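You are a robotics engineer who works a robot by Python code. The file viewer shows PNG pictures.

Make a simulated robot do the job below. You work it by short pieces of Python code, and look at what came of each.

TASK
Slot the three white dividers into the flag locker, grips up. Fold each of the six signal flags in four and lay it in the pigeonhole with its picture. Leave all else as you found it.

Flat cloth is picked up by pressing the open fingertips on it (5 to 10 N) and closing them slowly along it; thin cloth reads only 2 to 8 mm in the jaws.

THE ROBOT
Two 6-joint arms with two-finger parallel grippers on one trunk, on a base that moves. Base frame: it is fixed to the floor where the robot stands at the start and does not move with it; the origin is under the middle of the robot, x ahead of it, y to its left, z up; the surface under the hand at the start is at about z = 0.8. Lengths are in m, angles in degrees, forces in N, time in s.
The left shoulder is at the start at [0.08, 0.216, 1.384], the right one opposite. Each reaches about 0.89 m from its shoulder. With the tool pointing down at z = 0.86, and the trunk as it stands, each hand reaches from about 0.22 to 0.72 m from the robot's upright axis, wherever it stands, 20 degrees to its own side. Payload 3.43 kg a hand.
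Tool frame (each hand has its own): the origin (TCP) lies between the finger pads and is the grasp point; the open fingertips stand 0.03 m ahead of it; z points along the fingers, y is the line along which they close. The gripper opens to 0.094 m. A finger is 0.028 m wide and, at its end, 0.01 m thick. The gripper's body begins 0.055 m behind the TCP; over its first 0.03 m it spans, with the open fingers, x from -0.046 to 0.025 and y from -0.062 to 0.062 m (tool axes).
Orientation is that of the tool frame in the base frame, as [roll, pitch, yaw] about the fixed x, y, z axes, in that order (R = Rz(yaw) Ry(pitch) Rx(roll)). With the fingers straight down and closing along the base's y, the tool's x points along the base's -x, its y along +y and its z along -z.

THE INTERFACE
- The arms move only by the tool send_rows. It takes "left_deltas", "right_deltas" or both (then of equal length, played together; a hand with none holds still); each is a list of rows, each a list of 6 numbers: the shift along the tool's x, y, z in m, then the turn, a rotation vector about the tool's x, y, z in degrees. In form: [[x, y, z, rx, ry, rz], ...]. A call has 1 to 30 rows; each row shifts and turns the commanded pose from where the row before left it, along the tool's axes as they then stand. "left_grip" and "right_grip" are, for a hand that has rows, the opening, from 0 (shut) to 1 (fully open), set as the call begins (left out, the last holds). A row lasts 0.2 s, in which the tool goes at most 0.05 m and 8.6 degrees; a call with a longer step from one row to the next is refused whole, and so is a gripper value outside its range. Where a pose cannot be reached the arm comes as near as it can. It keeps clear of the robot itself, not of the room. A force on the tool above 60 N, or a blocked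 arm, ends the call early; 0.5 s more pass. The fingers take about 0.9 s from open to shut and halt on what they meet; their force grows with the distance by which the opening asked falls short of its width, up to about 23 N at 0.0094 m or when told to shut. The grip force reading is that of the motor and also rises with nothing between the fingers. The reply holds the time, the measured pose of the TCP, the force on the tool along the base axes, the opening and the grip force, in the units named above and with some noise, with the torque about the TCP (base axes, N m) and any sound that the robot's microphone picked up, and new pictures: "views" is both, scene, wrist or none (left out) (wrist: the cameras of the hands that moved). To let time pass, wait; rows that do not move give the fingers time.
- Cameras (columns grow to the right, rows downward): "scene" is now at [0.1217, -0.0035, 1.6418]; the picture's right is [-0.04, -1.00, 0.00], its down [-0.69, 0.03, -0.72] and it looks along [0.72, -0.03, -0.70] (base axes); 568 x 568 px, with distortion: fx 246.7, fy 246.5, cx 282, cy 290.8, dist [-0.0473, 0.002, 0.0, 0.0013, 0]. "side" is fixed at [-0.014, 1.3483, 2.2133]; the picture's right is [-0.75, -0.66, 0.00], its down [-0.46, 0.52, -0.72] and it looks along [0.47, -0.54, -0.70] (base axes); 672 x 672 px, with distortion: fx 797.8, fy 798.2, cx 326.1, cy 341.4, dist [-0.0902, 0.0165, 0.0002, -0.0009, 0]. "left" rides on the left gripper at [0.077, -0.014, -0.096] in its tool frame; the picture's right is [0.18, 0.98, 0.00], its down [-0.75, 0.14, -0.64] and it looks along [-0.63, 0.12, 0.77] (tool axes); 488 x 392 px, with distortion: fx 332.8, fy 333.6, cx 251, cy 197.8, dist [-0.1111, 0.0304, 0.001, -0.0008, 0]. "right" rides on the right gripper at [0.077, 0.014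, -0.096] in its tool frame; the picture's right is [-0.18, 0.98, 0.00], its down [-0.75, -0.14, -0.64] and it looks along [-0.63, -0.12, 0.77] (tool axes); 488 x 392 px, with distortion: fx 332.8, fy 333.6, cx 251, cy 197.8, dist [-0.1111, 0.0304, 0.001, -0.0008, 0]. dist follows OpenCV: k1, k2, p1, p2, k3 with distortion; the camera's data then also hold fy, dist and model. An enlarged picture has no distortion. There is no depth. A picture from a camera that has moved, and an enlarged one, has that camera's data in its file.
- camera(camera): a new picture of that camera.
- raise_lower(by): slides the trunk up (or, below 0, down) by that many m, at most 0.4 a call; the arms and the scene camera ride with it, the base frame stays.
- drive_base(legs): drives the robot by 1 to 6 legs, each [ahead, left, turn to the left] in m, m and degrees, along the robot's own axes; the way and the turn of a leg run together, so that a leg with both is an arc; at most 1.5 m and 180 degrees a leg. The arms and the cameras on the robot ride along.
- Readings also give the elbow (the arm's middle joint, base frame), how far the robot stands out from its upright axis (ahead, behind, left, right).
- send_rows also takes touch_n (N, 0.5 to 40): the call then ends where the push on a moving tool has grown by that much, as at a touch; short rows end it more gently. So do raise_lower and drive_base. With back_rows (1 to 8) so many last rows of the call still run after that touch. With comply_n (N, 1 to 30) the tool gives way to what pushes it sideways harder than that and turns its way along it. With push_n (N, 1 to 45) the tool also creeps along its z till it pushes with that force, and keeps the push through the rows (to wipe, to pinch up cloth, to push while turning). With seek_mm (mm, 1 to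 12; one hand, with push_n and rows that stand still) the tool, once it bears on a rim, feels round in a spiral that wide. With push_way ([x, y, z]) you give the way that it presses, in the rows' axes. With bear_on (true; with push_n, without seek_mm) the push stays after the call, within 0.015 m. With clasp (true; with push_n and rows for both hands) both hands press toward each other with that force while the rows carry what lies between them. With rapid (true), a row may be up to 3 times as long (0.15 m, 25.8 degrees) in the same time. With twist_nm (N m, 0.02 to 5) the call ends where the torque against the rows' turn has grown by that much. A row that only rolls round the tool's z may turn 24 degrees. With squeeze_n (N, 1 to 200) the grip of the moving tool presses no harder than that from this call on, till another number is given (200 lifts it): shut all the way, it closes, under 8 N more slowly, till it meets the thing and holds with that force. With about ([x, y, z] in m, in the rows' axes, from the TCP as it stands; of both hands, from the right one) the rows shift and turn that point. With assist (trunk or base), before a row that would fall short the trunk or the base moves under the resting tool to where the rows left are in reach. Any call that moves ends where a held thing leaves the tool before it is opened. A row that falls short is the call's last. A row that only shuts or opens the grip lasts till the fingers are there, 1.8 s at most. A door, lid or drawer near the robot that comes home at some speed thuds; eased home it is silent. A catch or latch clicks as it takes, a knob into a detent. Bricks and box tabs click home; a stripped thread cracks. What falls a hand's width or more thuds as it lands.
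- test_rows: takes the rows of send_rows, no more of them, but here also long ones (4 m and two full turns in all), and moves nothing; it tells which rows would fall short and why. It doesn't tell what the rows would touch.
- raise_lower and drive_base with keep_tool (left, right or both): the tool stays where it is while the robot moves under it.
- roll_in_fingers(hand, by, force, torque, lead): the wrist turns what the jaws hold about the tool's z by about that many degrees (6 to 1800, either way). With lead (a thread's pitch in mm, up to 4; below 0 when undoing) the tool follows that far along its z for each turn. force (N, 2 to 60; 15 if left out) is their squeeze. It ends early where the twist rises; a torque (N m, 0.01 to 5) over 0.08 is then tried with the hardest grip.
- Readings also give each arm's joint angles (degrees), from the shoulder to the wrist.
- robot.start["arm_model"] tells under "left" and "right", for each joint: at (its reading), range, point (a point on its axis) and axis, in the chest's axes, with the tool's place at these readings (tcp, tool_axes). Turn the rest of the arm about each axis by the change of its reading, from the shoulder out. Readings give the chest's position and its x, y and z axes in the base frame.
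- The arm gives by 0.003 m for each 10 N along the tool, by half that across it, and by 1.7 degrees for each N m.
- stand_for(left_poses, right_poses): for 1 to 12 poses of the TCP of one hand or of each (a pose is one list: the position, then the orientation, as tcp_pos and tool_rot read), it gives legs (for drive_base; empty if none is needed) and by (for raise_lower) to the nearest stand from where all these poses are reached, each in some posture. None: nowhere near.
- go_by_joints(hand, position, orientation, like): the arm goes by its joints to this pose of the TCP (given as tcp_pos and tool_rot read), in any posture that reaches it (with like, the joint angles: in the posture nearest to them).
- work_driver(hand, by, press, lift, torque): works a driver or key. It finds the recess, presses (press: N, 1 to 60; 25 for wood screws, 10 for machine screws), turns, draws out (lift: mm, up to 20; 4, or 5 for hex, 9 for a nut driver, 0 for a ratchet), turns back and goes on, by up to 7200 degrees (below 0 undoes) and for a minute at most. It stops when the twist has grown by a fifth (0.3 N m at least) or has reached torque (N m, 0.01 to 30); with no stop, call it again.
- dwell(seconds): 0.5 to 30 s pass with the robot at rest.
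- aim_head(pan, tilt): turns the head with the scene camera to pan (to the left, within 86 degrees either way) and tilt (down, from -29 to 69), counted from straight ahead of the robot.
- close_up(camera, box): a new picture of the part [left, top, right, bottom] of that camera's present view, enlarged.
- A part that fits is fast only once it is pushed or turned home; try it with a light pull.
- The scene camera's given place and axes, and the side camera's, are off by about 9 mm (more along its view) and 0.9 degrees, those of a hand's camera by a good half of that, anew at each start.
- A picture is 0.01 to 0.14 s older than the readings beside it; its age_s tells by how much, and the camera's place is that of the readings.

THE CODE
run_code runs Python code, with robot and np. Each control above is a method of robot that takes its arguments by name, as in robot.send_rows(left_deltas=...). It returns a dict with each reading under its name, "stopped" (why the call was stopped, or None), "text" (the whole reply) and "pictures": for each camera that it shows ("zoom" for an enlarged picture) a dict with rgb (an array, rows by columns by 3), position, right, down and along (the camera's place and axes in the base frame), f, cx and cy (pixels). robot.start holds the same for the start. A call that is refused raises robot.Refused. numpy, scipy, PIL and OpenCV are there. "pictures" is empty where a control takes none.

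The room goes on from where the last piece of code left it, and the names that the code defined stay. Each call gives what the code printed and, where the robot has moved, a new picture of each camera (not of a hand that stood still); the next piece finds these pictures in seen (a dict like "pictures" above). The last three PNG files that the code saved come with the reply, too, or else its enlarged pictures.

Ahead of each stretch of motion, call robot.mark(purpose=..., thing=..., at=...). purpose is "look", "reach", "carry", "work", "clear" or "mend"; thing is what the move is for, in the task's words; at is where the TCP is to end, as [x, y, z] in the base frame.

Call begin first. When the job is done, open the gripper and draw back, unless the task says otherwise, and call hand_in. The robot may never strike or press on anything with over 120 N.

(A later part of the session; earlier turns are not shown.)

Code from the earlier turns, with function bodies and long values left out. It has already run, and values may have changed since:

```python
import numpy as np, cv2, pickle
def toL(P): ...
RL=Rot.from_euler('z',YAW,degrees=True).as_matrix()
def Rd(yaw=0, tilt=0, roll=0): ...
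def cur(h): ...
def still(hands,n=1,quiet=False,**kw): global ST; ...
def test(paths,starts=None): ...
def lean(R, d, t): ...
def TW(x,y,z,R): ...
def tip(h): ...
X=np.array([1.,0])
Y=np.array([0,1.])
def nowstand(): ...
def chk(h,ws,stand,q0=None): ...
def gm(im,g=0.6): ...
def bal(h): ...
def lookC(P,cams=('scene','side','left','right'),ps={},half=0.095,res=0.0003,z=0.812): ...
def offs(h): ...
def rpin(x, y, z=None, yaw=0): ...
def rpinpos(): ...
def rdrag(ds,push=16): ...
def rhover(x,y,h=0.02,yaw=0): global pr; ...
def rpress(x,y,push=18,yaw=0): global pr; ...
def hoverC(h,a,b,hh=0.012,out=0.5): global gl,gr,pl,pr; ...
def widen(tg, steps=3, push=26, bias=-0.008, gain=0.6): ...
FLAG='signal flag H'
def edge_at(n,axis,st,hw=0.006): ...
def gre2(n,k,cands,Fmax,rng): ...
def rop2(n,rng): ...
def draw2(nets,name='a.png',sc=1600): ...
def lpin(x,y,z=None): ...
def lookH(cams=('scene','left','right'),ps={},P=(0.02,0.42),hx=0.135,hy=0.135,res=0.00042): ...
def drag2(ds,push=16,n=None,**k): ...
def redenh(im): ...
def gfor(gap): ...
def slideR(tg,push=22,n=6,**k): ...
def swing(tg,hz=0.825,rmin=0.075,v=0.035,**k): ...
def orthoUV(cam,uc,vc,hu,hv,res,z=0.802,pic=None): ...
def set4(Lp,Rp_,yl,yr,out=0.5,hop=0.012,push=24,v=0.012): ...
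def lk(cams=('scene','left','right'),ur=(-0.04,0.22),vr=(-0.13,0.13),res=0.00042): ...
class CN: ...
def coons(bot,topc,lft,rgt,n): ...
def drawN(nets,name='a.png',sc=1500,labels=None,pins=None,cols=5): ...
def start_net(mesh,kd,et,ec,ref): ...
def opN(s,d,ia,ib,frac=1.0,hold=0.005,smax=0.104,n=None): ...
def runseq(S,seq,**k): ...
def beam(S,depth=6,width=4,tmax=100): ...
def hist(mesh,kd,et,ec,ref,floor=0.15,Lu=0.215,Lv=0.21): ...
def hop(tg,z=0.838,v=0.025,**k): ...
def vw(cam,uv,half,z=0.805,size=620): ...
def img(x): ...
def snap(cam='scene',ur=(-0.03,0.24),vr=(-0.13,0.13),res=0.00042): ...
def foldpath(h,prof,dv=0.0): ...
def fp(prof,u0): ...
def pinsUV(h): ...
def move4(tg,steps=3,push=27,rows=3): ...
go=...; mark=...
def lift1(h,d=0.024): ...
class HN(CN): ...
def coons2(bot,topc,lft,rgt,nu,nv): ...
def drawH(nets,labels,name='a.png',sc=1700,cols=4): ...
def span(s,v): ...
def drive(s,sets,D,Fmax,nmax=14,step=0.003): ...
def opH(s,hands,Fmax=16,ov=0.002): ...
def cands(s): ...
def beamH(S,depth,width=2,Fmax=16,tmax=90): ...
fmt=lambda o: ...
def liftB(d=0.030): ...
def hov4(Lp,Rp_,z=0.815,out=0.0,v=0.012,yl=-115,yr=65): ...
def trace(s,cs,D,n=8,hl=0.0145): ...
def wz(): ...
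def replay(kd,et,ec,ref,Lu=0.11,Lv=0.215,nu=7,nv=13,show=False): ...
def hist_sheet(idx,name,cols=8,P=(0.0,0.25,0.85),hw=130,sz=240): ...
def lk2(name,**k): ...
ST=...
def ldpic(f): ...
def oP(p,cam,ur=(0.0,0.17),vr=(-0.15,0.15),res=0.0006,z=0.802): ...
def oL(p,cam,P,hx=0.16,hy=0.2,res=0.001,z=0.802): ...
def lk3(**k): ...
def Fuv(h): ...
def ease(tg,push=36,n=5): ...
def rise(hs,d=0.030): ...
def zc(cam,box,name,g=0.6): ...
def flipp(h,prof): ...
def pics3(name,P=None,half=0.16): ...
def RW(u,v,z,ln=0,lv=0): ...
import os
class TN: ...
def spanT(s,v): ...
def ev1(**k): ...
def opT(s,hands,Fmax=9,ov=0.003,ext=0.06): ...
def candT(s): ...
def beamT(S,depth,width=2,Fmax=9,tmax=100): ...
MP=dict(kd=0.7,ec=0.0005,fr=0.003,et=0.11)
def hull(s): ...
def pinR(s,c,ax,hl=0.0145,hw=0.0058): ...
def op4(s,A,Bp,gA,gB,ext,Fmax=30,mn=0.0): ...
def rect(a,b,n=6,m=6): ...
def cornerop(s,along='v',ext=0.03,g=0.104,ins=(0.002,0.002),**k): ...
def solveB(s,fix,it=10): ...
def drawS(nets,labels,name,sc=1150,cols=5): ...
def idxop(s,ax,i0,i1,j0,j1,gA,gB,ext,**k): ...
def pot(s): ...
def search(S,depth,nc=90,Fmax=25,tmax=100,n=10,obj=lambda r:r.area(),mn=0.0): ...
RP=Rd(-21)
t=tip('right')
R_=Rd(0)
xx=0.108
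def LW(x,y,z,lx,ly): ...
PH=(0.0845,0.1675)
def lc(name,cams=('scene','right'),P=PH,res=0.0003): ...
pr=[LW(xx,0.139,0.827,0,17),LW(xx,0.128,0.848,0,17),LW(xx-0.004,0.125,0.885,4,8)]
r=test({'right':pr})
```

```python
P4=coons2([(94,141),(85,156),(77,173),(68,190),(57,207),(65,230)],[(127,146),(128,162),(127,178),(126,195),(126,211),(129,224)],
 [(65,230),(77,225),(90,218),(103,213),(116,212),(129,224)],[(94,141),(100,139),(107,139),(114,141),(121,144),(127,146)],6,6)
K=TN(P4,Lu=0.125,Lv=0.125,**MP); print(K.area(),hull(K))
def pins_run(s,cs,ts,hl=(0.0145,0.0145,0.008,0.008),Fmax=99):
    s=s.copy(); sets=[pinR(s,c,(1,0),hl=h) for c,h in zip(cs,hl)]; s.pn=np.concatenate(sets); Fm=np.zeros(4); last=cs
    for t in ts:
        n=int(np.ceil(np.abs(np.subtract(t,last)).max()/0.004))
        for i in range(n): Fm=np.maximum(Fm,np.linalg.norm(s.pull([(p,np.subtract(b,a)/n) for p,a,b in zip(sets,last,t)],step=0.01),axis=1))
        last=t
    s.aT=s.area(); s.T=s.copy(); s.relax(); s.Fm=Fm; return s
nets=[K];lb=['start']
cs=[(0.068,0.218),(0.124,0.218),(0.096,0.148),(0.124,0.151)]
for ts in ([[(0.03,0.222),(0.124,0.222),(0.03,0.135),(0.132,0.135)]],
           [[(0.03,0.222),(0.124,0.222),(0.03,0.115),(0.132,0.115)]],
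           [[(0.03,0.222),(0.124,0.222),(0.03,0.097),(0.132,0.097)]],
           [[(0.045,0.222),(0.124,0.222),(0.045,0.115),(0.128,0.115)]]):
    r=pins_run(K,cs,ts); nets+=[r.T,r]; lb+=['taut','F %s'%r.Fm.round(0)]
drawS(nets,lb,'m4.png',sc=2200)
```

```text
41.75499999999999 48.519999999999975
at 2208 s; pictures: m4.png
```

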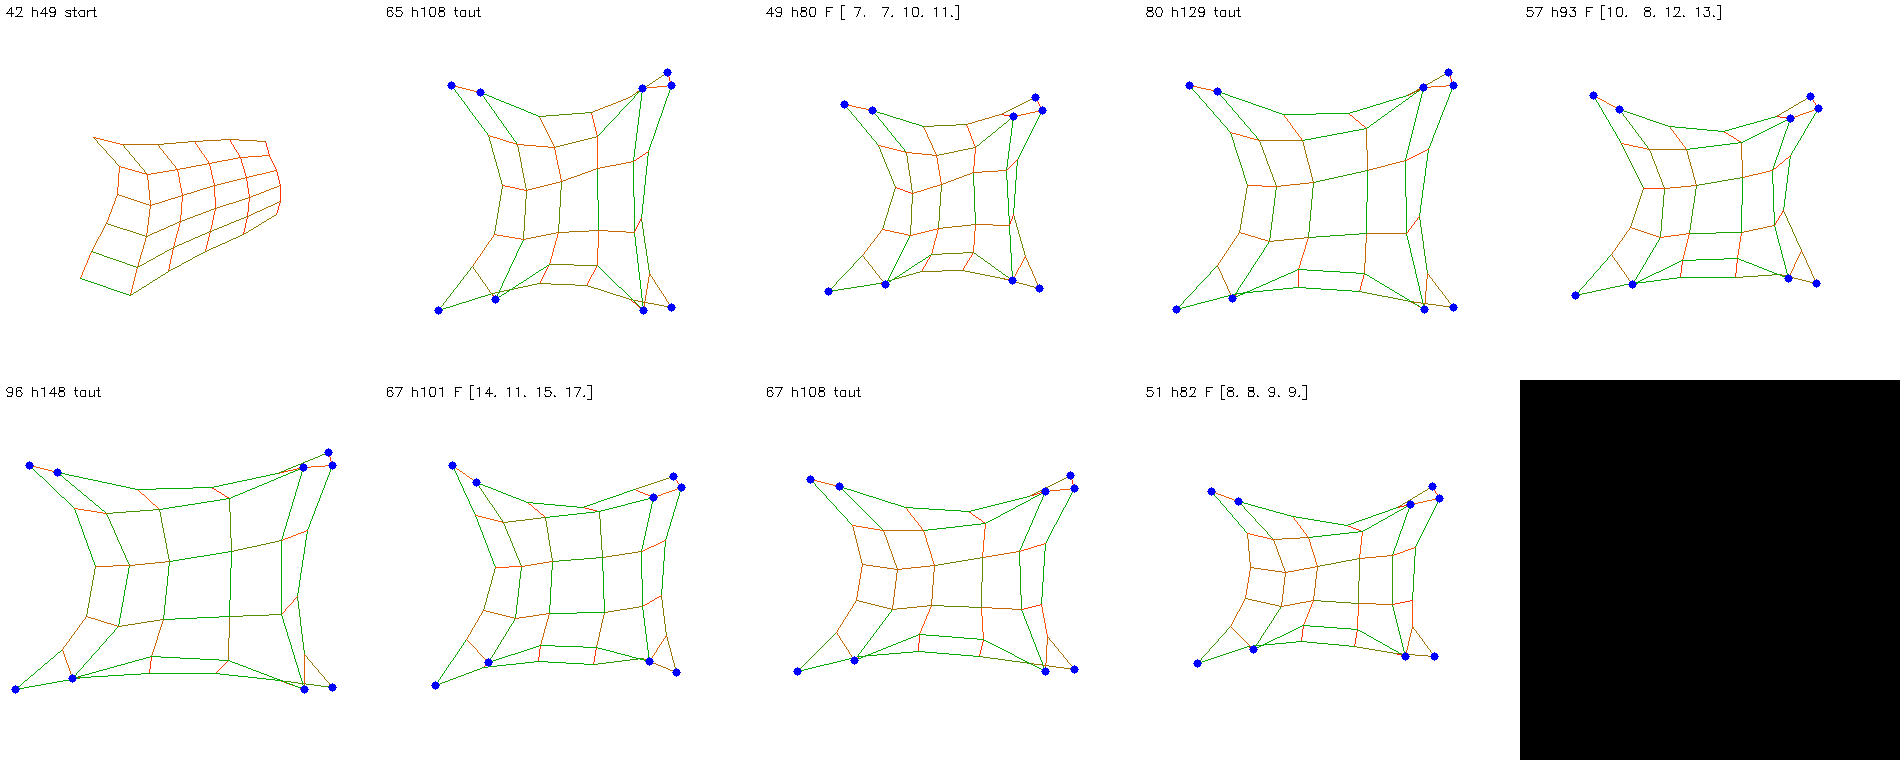

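View /workdir/runs/start0/m4.png

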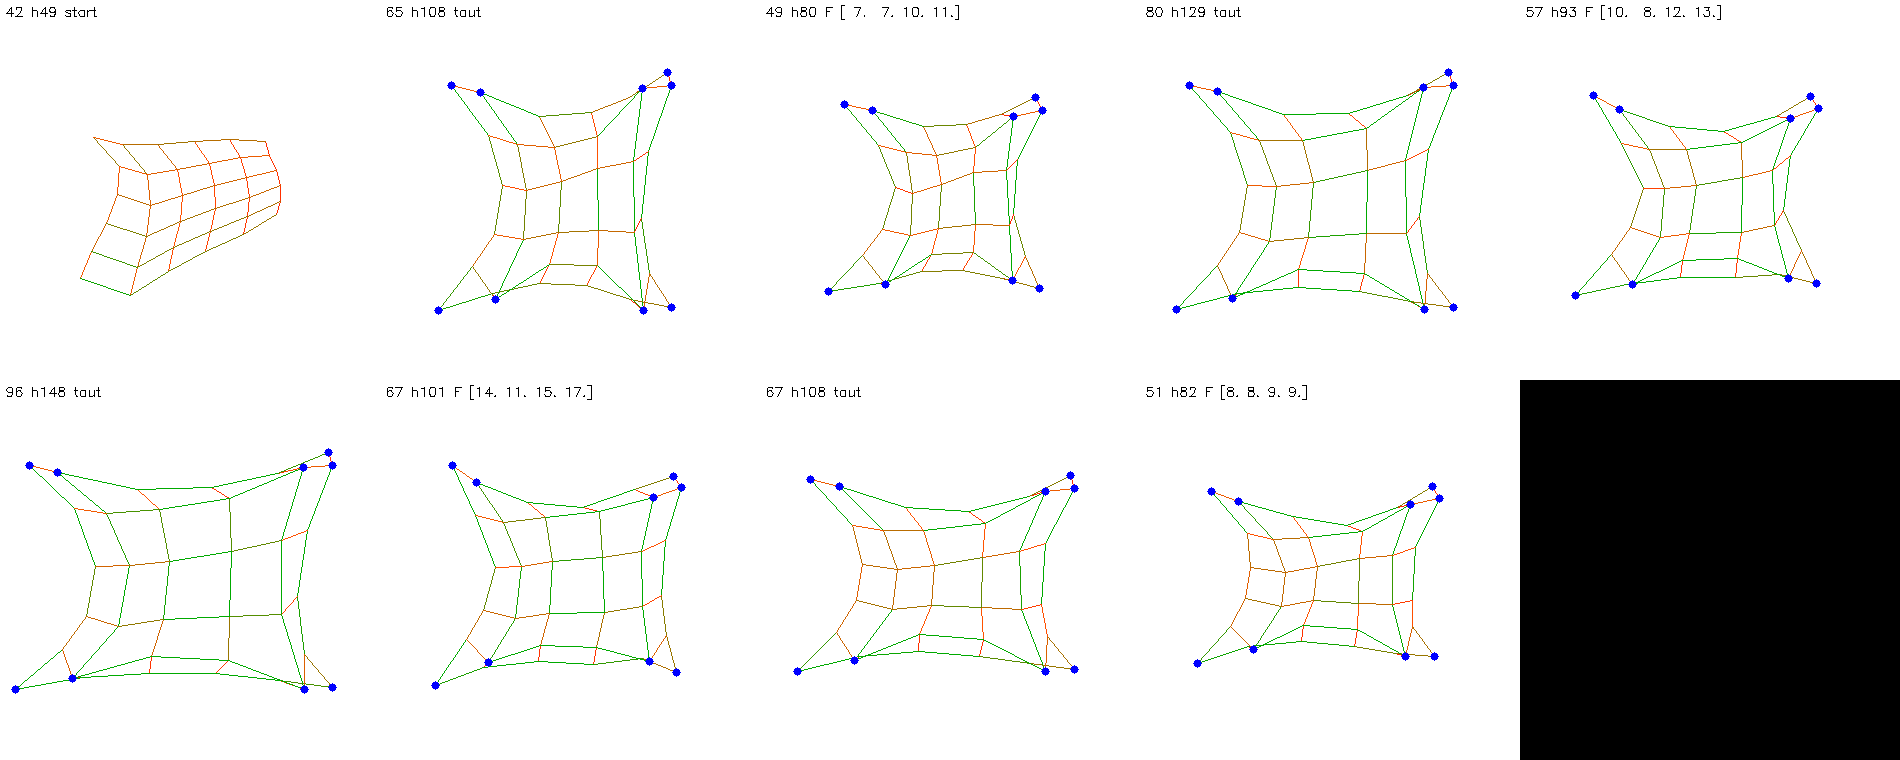

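```python
O=np.array([0.,0.]); eu=np.array([1.,0]); ev=np.array([0,1.]); ZP=0.8145
def AW(x,yc,z,th,yaw=90):
    """right hand leaning by th; (x,yc,z) is the middle of the line along which its tips' outer edge bears"""
    R=lean(Rd(yaw),Y,th) if th else Rd(yaw); a=np.radians(th)
    return TW(x,yc+0.014*np.cos(a),z+0.014*np.sin(a),R)
pl=[TW(0.02,0.46,0.895,lean(Rd(-88),X,7)),TW(0.09,0.27,0.895,lean(Rd(-90),X,7)),TW(0.0975,0.222,0.875,lean(Rd(-90),X,3)),TW(0.0975,0.220,0.832,Rd(-90))]
pr=[TW(0.106,0.118,0.895,lean(lean(Rd(35),X,7),Y,10)),TW(0.110,0.125,0.885,lean(lean(Rd(72),X,5),Y,18)),AW(0.112,0.137,0.858,24),AW(0.112,0.143,0.832,26)]
r=test({'left':pl,'right':pr}); print(nowstand())
for h,w in (('left',pl),('right',pr)): chk(h,w,nowstand(),np.array(ST[h+'_joints']) if h+'_joints' in ST else None)
print([k for k in ST.keys()])
```

```text
every row is in reach
(np.float64(-0.3915910262821808), np.float64(0.4090920583293979), np.float64(0.11575751994506156), np.float64(1.3961999999999999))
left [0.016 0.46  0.925] J [ -29.    0.  113.   -3. -108.  -61.] err 0.000 0.0 elbow [-0.28  0.61  1.03]
left [0.086 0.27  0.925] J [-44.  27.  76.  -5. -98. -47.] err 0.000 0.0 elbow [-0.17  0.49  1.09]
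left [0.096 0.222 0.905] J [-45.  37.  56.  -2. -91. -45.] err 0.000 0.0 elbow [-0.14  0.45  1.13]
left [0.098 0.22  0.862] J [-45.  41.  41.   0. -82. -45.] err 0.000 0.0 elbow [-0.12  0.44  1.15]
right [0.102 0.113 0.924] J [  17.    9.  102.   12. -107.  -47.] err 0.000 0.0 elbow [-0.22  0.17  1.05]
right [0.107 0.116 0.913] J [  20.   12.   95.   20. -107.  -85.] err 0.000 0.0 elbow [-0.21  0.16  1.05]
right [0.112 0.138 0.891] J [  18.   15.   86.   24. -107. -102.] err 0.000 0.0 elbow [-0.19  0.15  1.06]
right [0.112 0.142 0.865] J [  19.   15.   81.   25. -103. -104.] err 0.000 0.0 elbow [-0.19  0.15  1.05]
['stopped', 'text', 'time_s', 'left_tcp_pos', 'left_tool_rot', 'left_ft_force', 'left_moment', 'left_finger_gap', 'left_grasp_force', 'left_joint angles', 'left_elbow', 'right_tcp_pos', 'right_tool_rot', 'right_ft_force', 'right_moment', 'right_finger_gap', 'right_grasp_force', 'right_joint angles', 'right_elbow', "right joints allow a turn about the tool's z of", 'trunk travel left (down, up)', 'robot x, y, heading', 'stands out', 'chest position', 'chest axes', 'head pan, tilt', 'stops so far', 'pictures']
at 2208 s; pictures: scene, side
```

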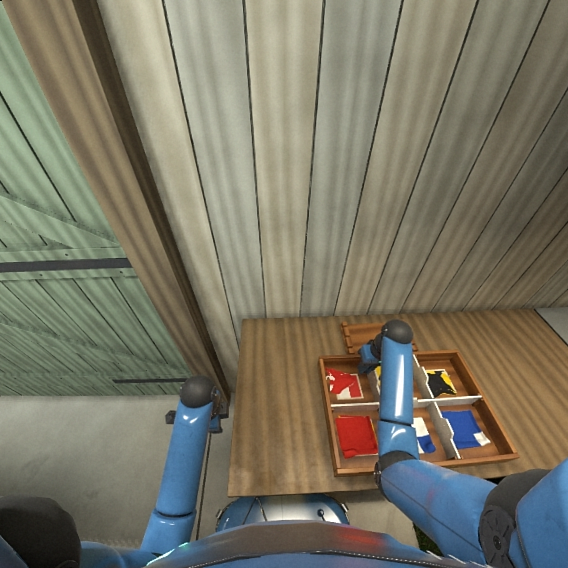

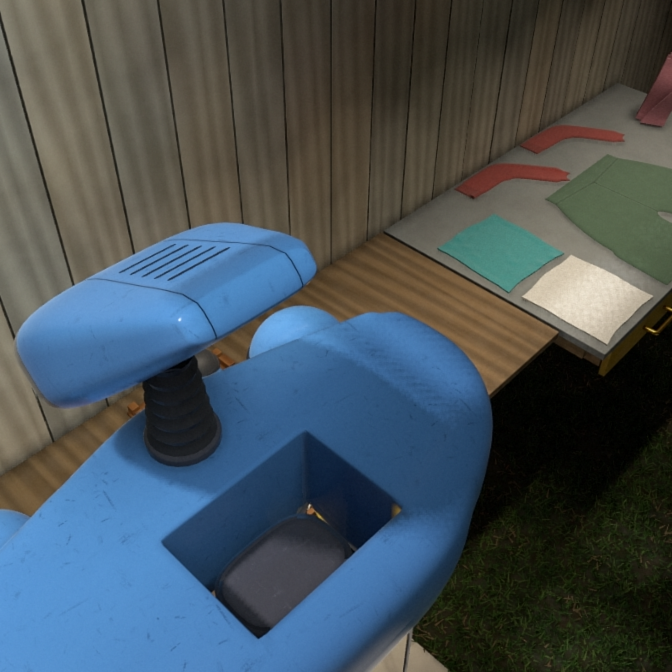

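```python
mark('reach',FLAG,(0.0975,0.220,0.862))
pr2=[pr[0],pr[1],AW(0.111,0.130,0.868,23),AW(0.112,0.137,0.846,26)]
go({'left':pl,'right':pr2},v=0.03,quiet=True,left_grip=gfor(0.043),right_grip=gfor(0.013)); print(ST['stopped'],tip('left'),tip('right'),ST['left_ft_force'],ST['right_ft_force'])
lc('c3.png',cams=('scene','left','right'))
```

```text
None [0.0998 0.2204 0.8319] [0.1125 0.1495 0.8529] [0.2, 0.1, 0.3] [0.9, 0.2, 0.0]
at 2213 s; pictures: scene, right, left, side, c3.png
```

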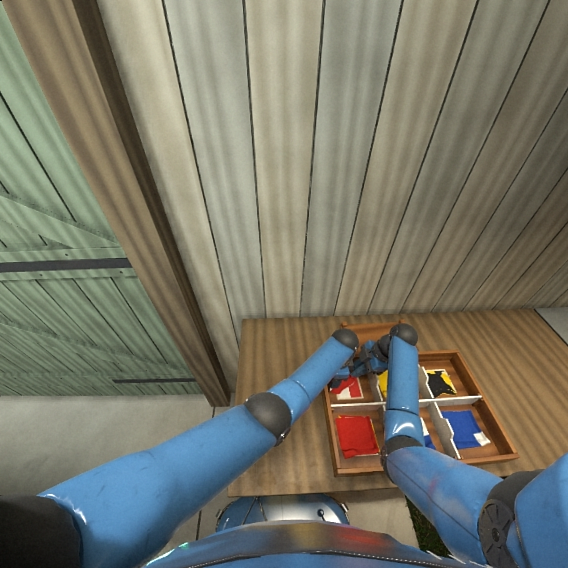

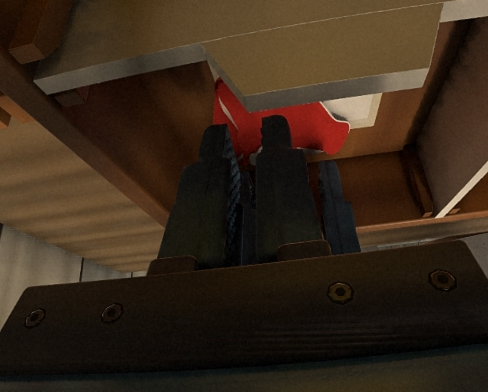

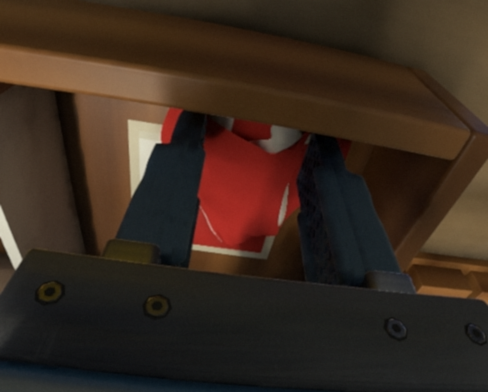

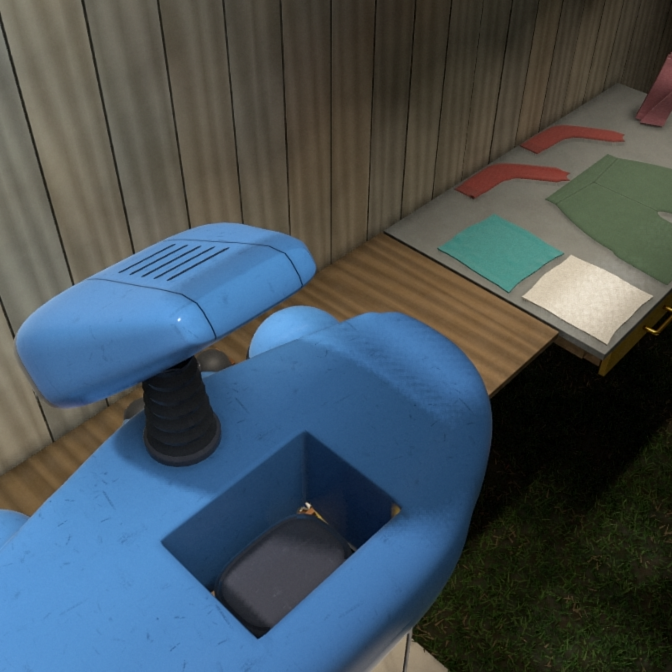

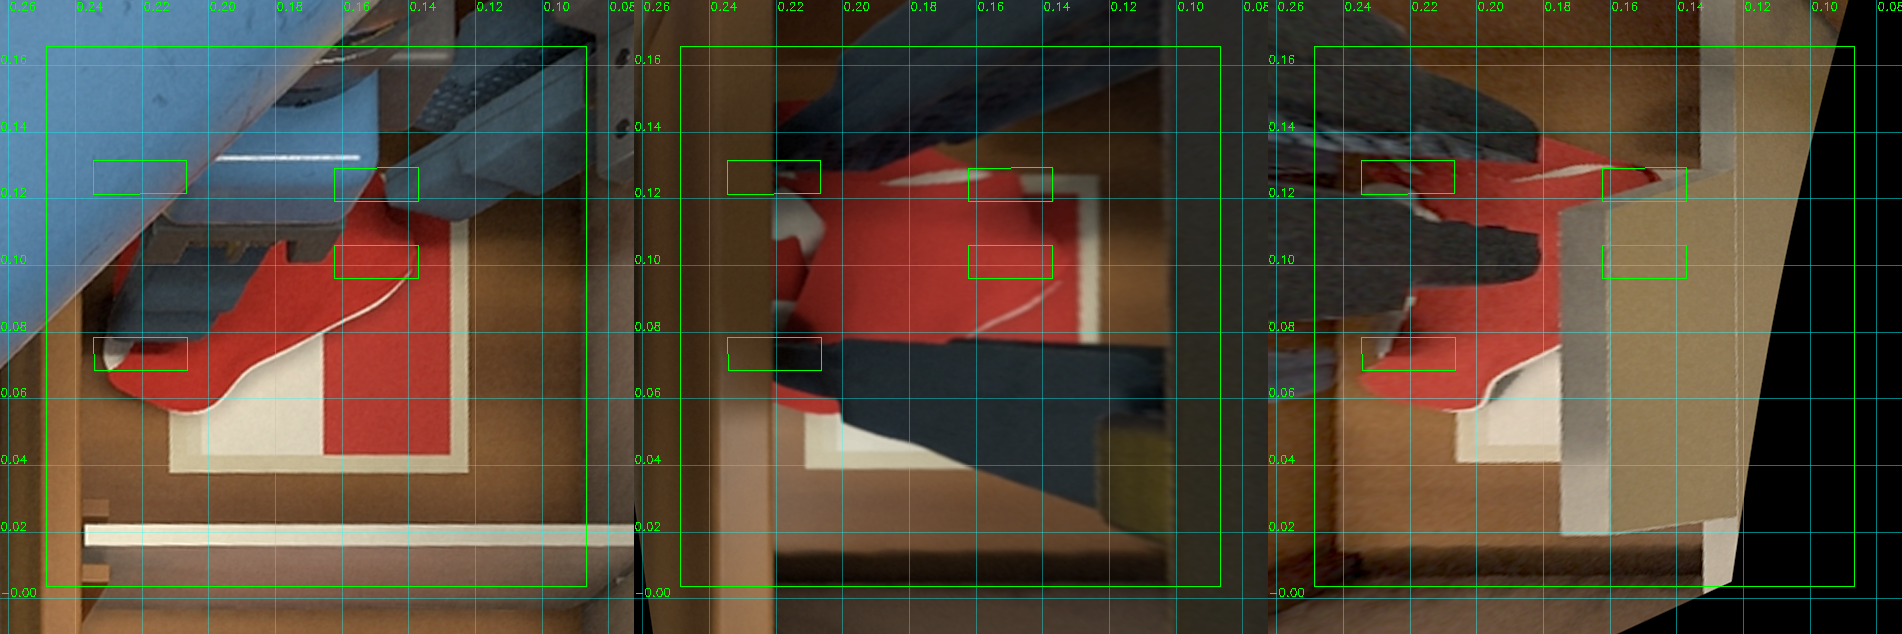

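View /workdir/runs/start0/c3.png

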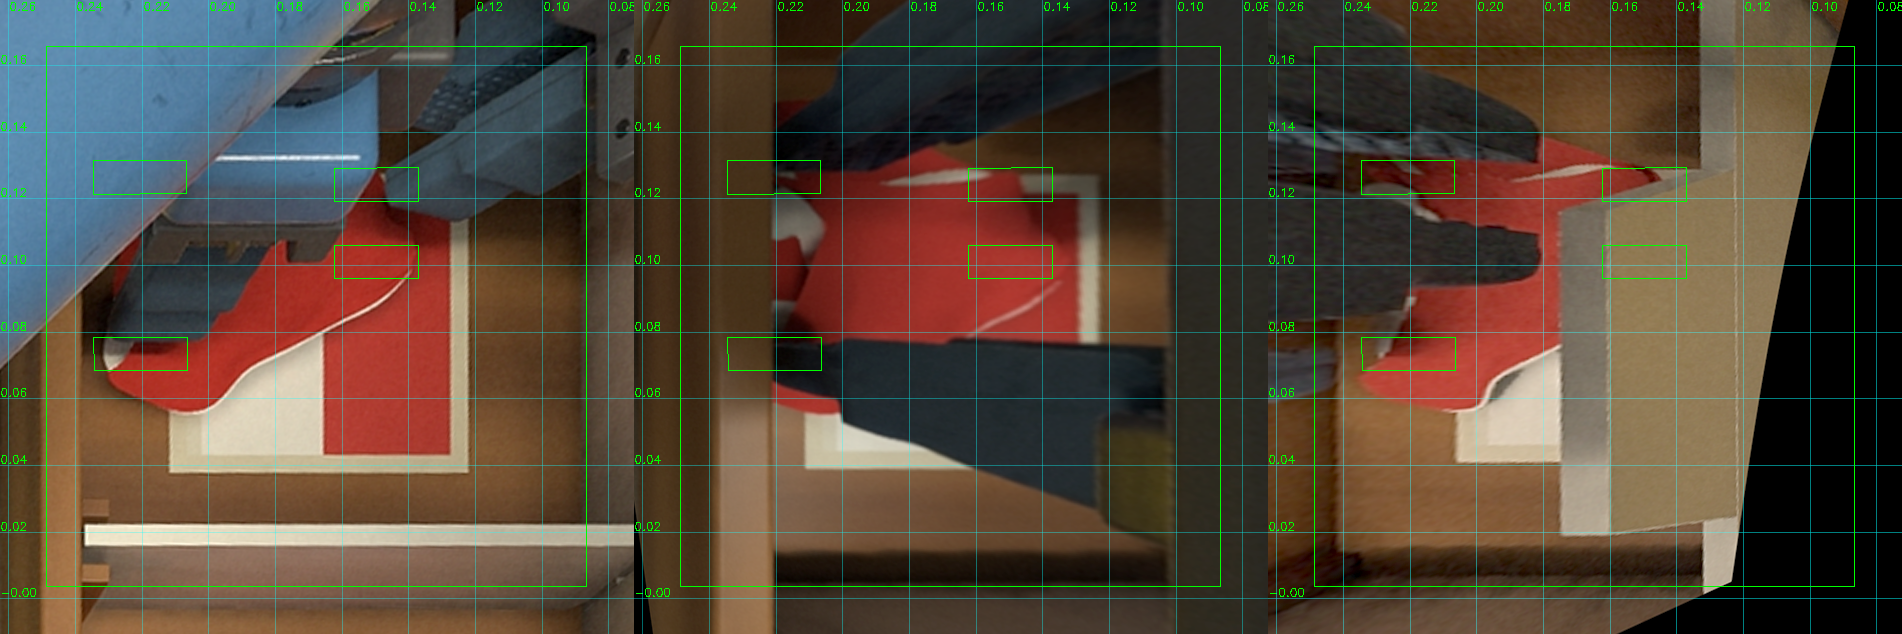

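```python
def pway(h): return [float(x) for x in cur(h)[1].T@np.array([0,0,-1.])]
def actc(h='right'):
    p,R=cur(h); t=tip(h); xv=RL.T@R[:,0]; c=t+0.014*xv*(1 if xv[2]<0 else -1); y=(RL.T@R[:,1])[:2]; g=ST[h+'_finger_gap']+0.01
    return np.round([c[:2]-y*g/2*np.sign(y[0]),c[:2]+y*g/2*np.sign(y[0])],4).tolist(),round(c[2],4),round(np.degrees(np.arccos(-R[2,2])),1)
wB=TW(0.0975,0.2215,0.8145,lean(Rd(-90),Y,0.3)); wA=AW(0.1085,0.152,0.8135,28)
r=test({'left':[wB,wB],'right':[AW(0.109,0.149,0.828,28),wA]})
mark('work',FLAG,toL(wB[0]))
go({'left':[wB]},v=0.008,quiet=True); print(ST['stopped'],ST['left_ft_force'])
still(['left'],n=5,push_n=38,quiet=True); bal('left')
mark('work',FLAG,toL(wA[0]))
go({'right':[AW(0.109,0.149,0.828,28),wA]},v=0.008,quiet=True,touch_n=8,right_grip=gfor(0.019)); print(ST['stopped'],ST['right_ft_force'],ST['left_ft_force'],actc())
lc('c4.png',cams=('scene','left','right'))
```

```text
every row is in reach
None [0.8, 1.6, 0.1]
left F [-6.4  8.9 41.8] load share to the far/left finger -0.14 tilt 0.10 tip [0.1001 0.218  0.8104] gap 0.043
None [2.4, 2.3, 2.4] [-6.1, 8.7, 40.5] ([[0.0977, 0.1495], [0.1269, 0.1496]], np.float64(0.8119), np.float64(28.1))
at 2219 s; pictures: scene, right, left, side, c4.png
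```

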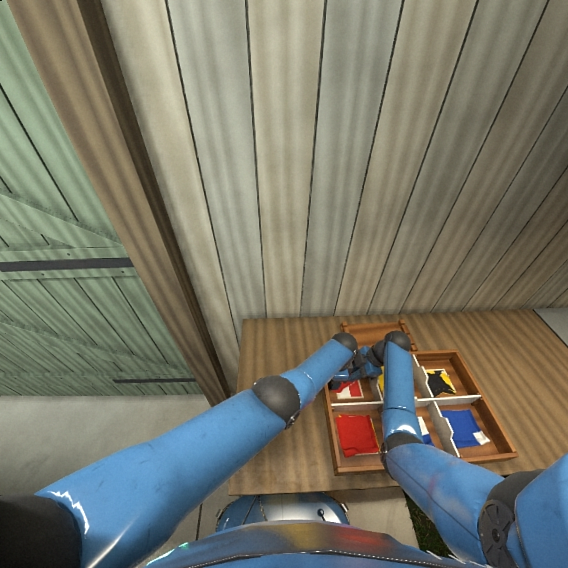

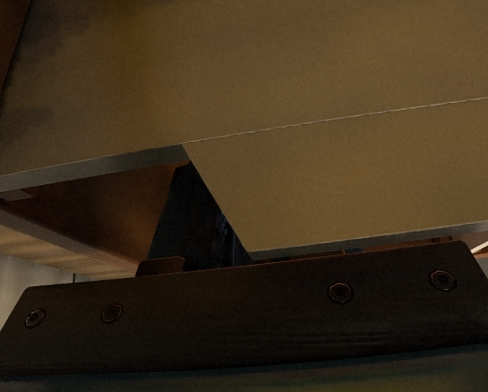

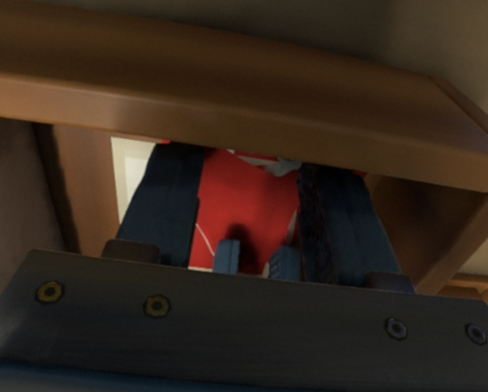

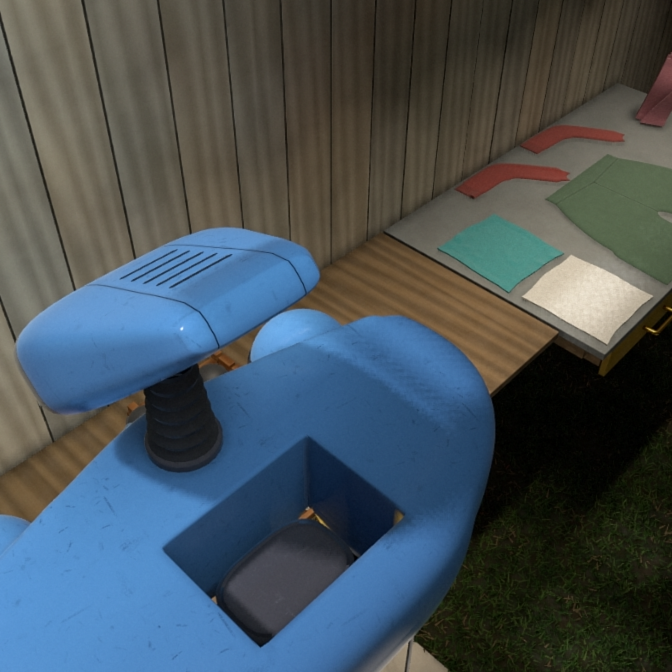

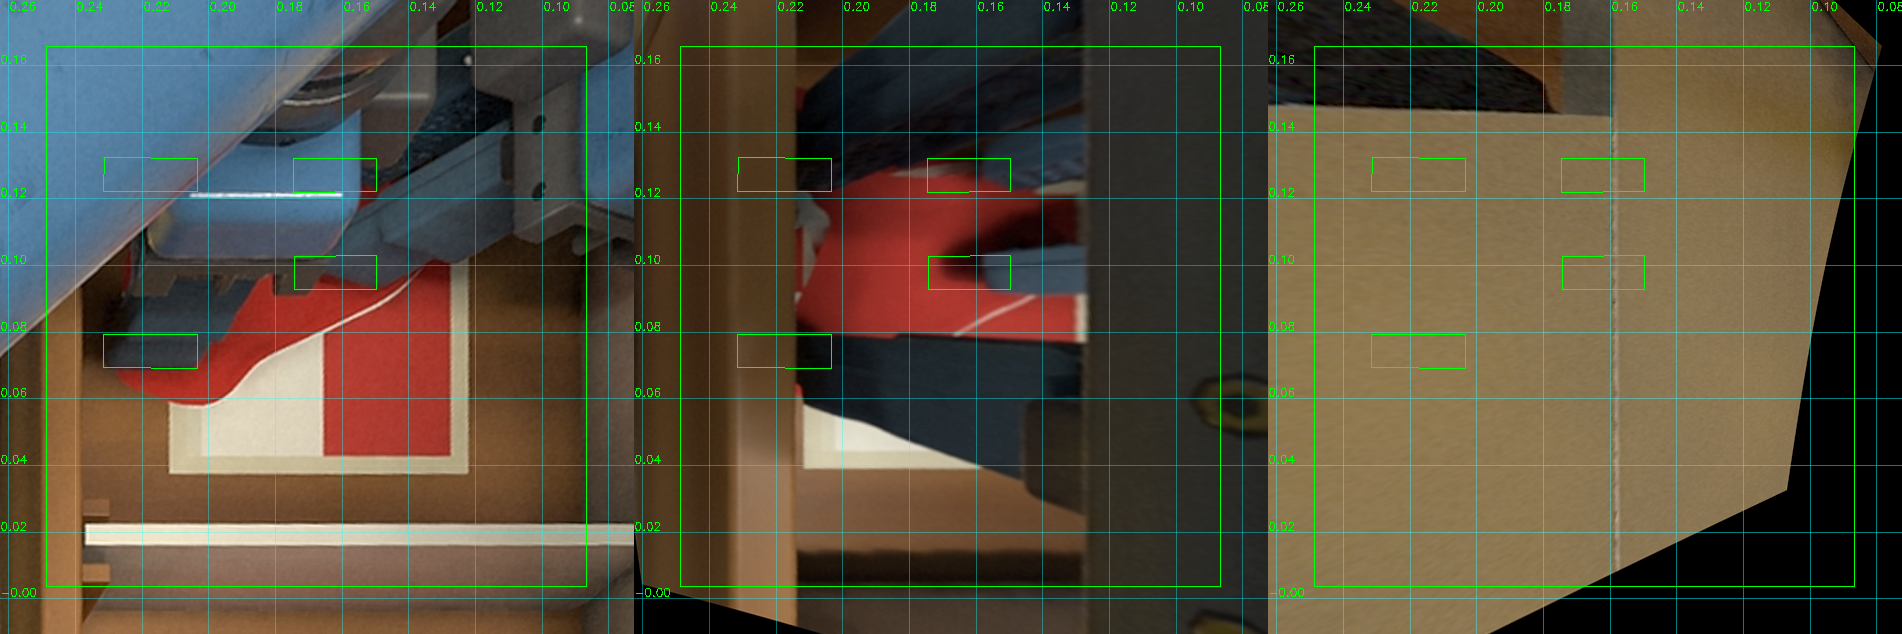

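```python
import inspect
from PIL import Image
for c in ['scene','left','right']:
    r=robot.camera(camera=c); Image.fromarray(r['pictures'][c]['rgb']).resize((976,784) if c!='scene' else (1000,1000)).save(c+'.png')
```

```text
at 2219 s; pictures: scene.png, left.png, right.png
```

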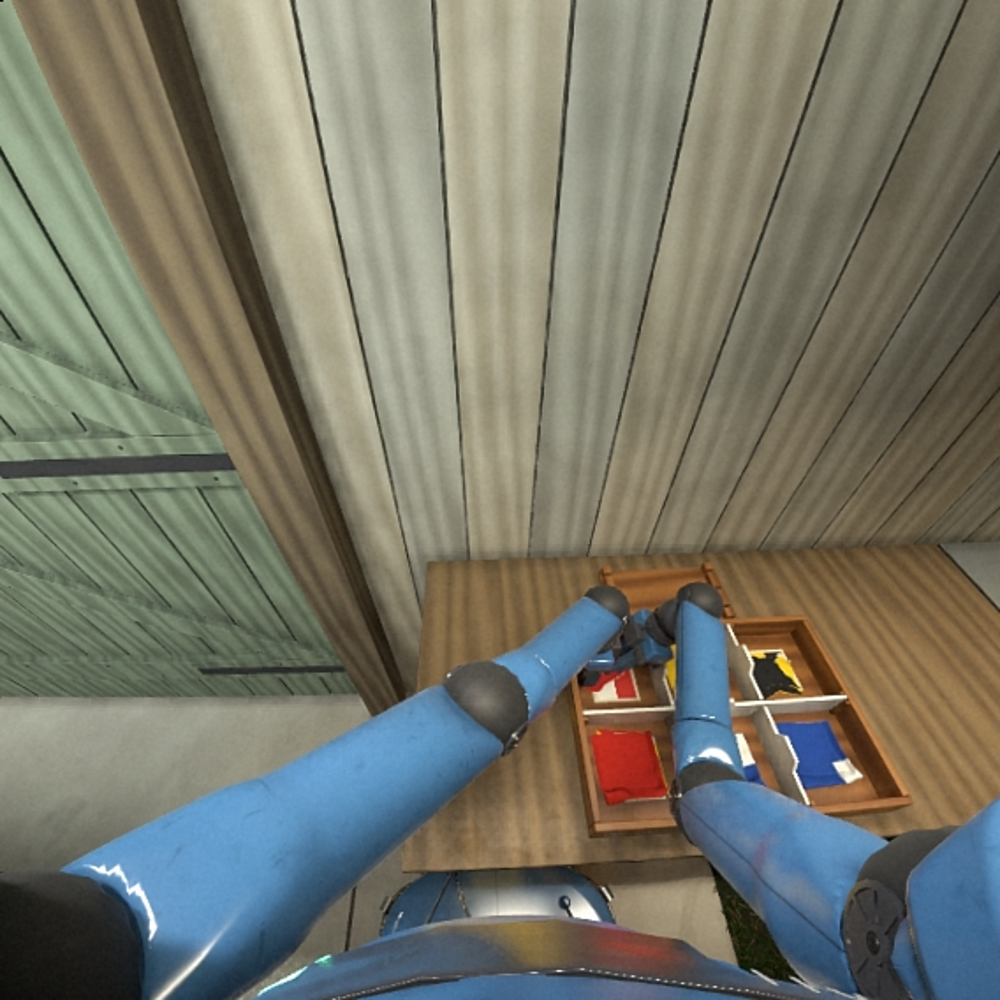

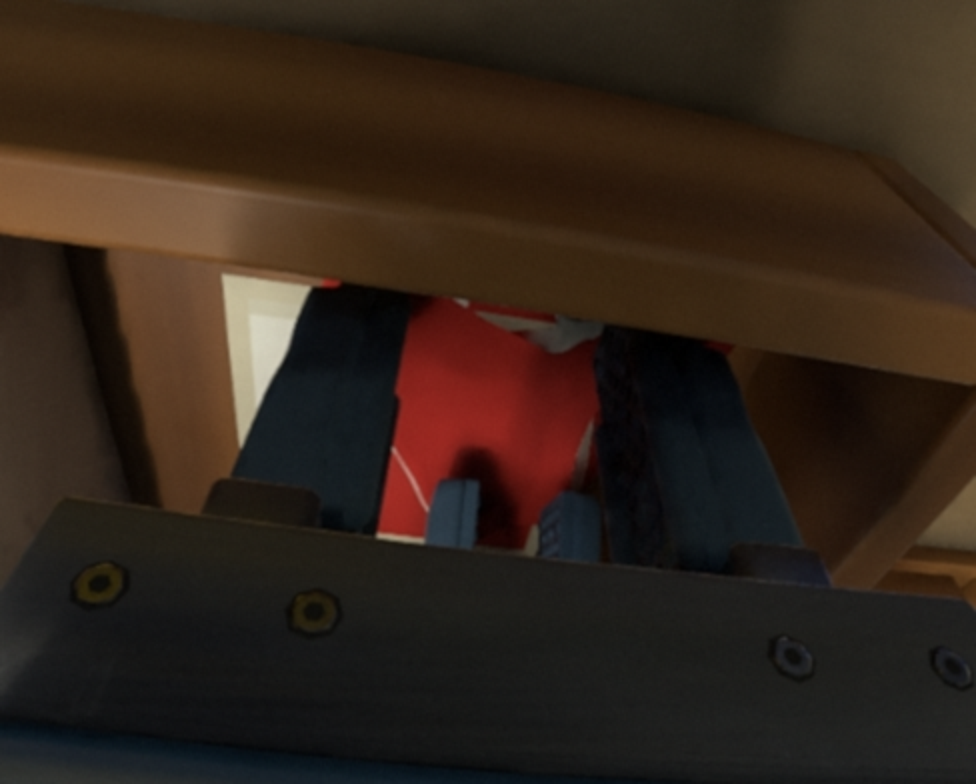

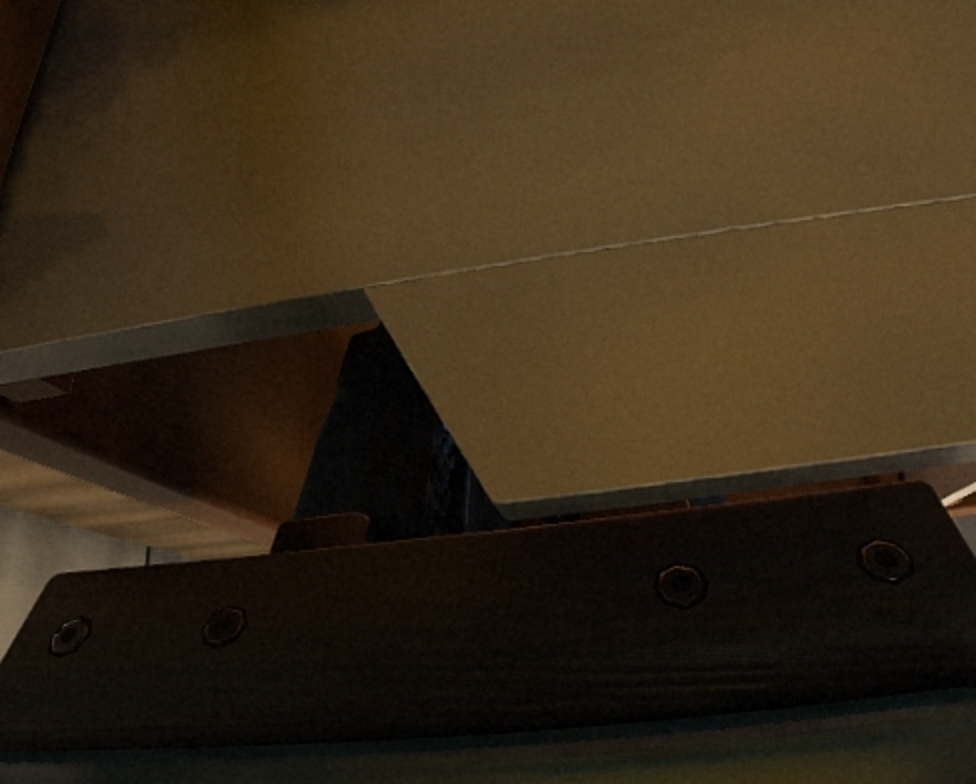

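```python
lc('c1.png',cams=('scene','left'),res=0.00025)
print(actc(), pinsUV('left'))
r=robot.close_up(camera='left',box=[170,190,340,310]); 
Image.fromarray(gm(r['pictures']['zoom']['rgb'],0.7)).save('z1.png')
```

```text
([[0.0977, 0.1495], [0.1269, 0.1496]], np.float64(0.8119), np.float64(28.1)) (array([0.0741, 0.2174]), array([0.1271, 0.2173]))
at 2219 s; pictures: c1.png, z1.png
```

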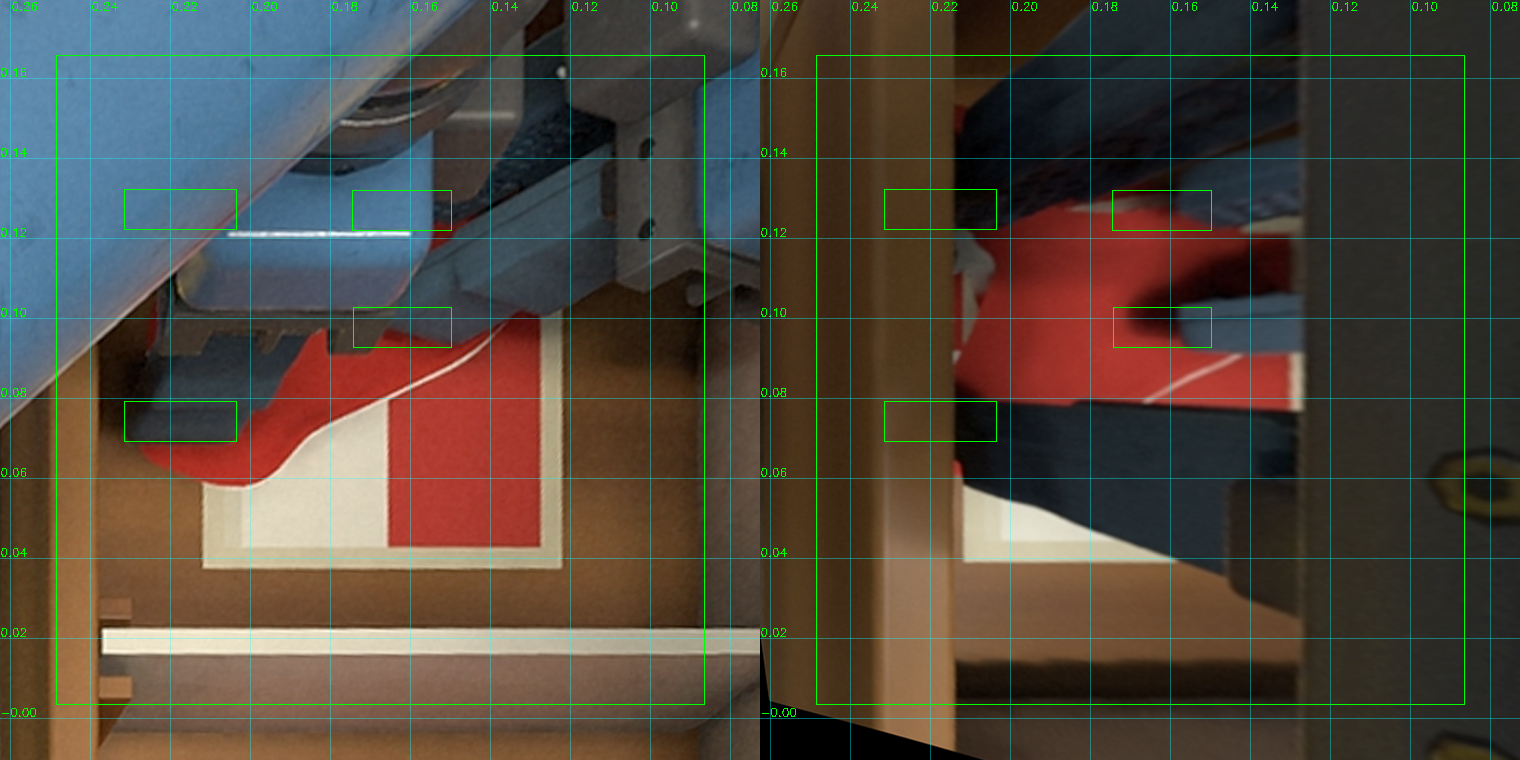

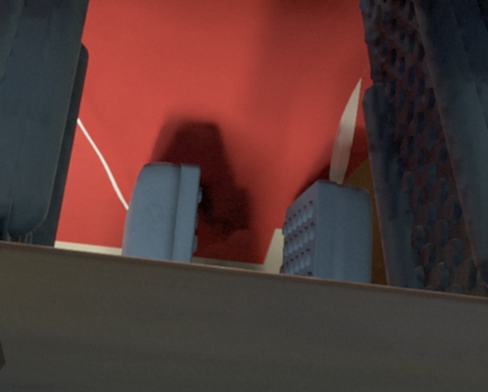

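```python
w0=AW(0.1100,0.1512,0.8150,28); w1=AW(0.1080,0.1530,0.8122,28)
mark('reach',FLAG,toL(w1[0]))
go({'right':[w0,w1]},n=4,pad=1,quiet=True)
print(ST['stopped'],actc(),Fuv('right').round(1),Fuv('left').round(1),pinsUV('left'))
```

```text
None ([[0.0929, 0.1529], [0.1221, 0.1529]], np.float64(0.8122), np.float64(27.9)) [2.5 2.  0.1] [-6.1  8.  39.9] (array([0.0741, 0.2174]), array([0.1271, 0.2173]))
at 2220 s; pictures: scene, right, side
```

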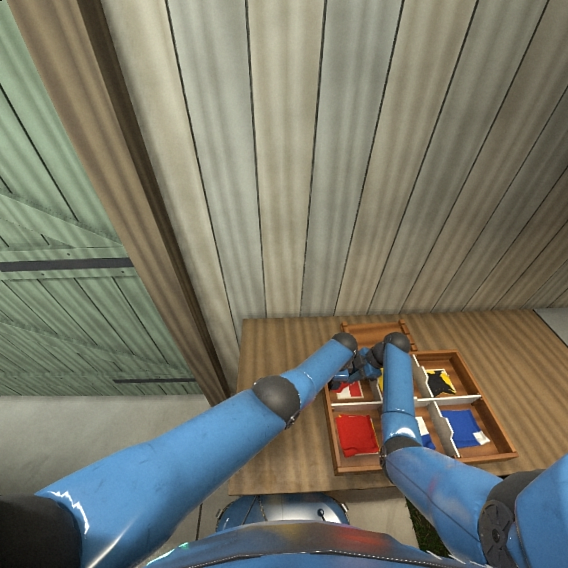

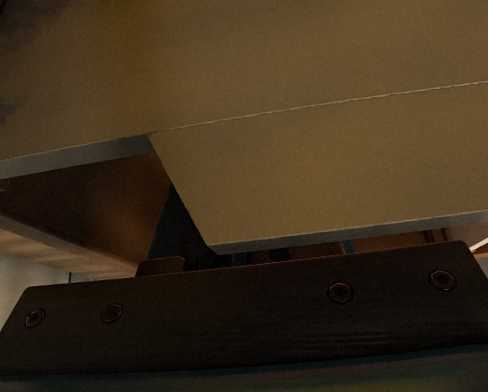

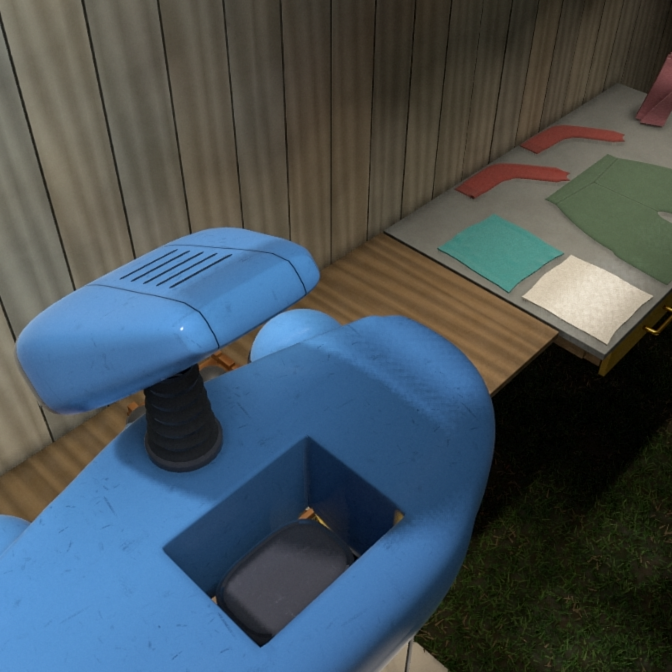

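```python
mark('work',FLAG,toL(cur('right')[0]))
still(['right'],n=5,push_n=36,push_way=pway('right'),quiet=True)
print(ST['stopped'],actc(),Fuv('right').round(1),Fuv('left').round(1),pinsUV('left'),ST['right_moment'])
bal('right');bal('left')
r=robot.close_up(camera='left',box=[170,190,340,310]); 
Image.fromarray(gm(r['pictures']['zoom']['rgb'],0.7)).save('z1.png')
```

```text
None ([[0.0934, 0.1528], [0.1226, 0.153]], np.float64(0.8103), np.float64(28.5)) [-4.3  6.6 37.1] [ 2.5  1.2 31. ] (array([0.0738, 0.2176]), array([0.1266, 0.2176])) [0.16, 0.68, 0.06]
right F [-3.9  6.8 37.1] load share to the far/left finger -1.03 tilt 0.09 tip [0.1079 0.1652 0.8169] gap 0.0192
left F [ 2.6  1.1 31. ] load share to the far/left finger -0.58 tilt 0.30 tip [0.1002 0.2176 0.8105] gap 0.0428
at 2221 s; pictures: scene, side, z1.png
```

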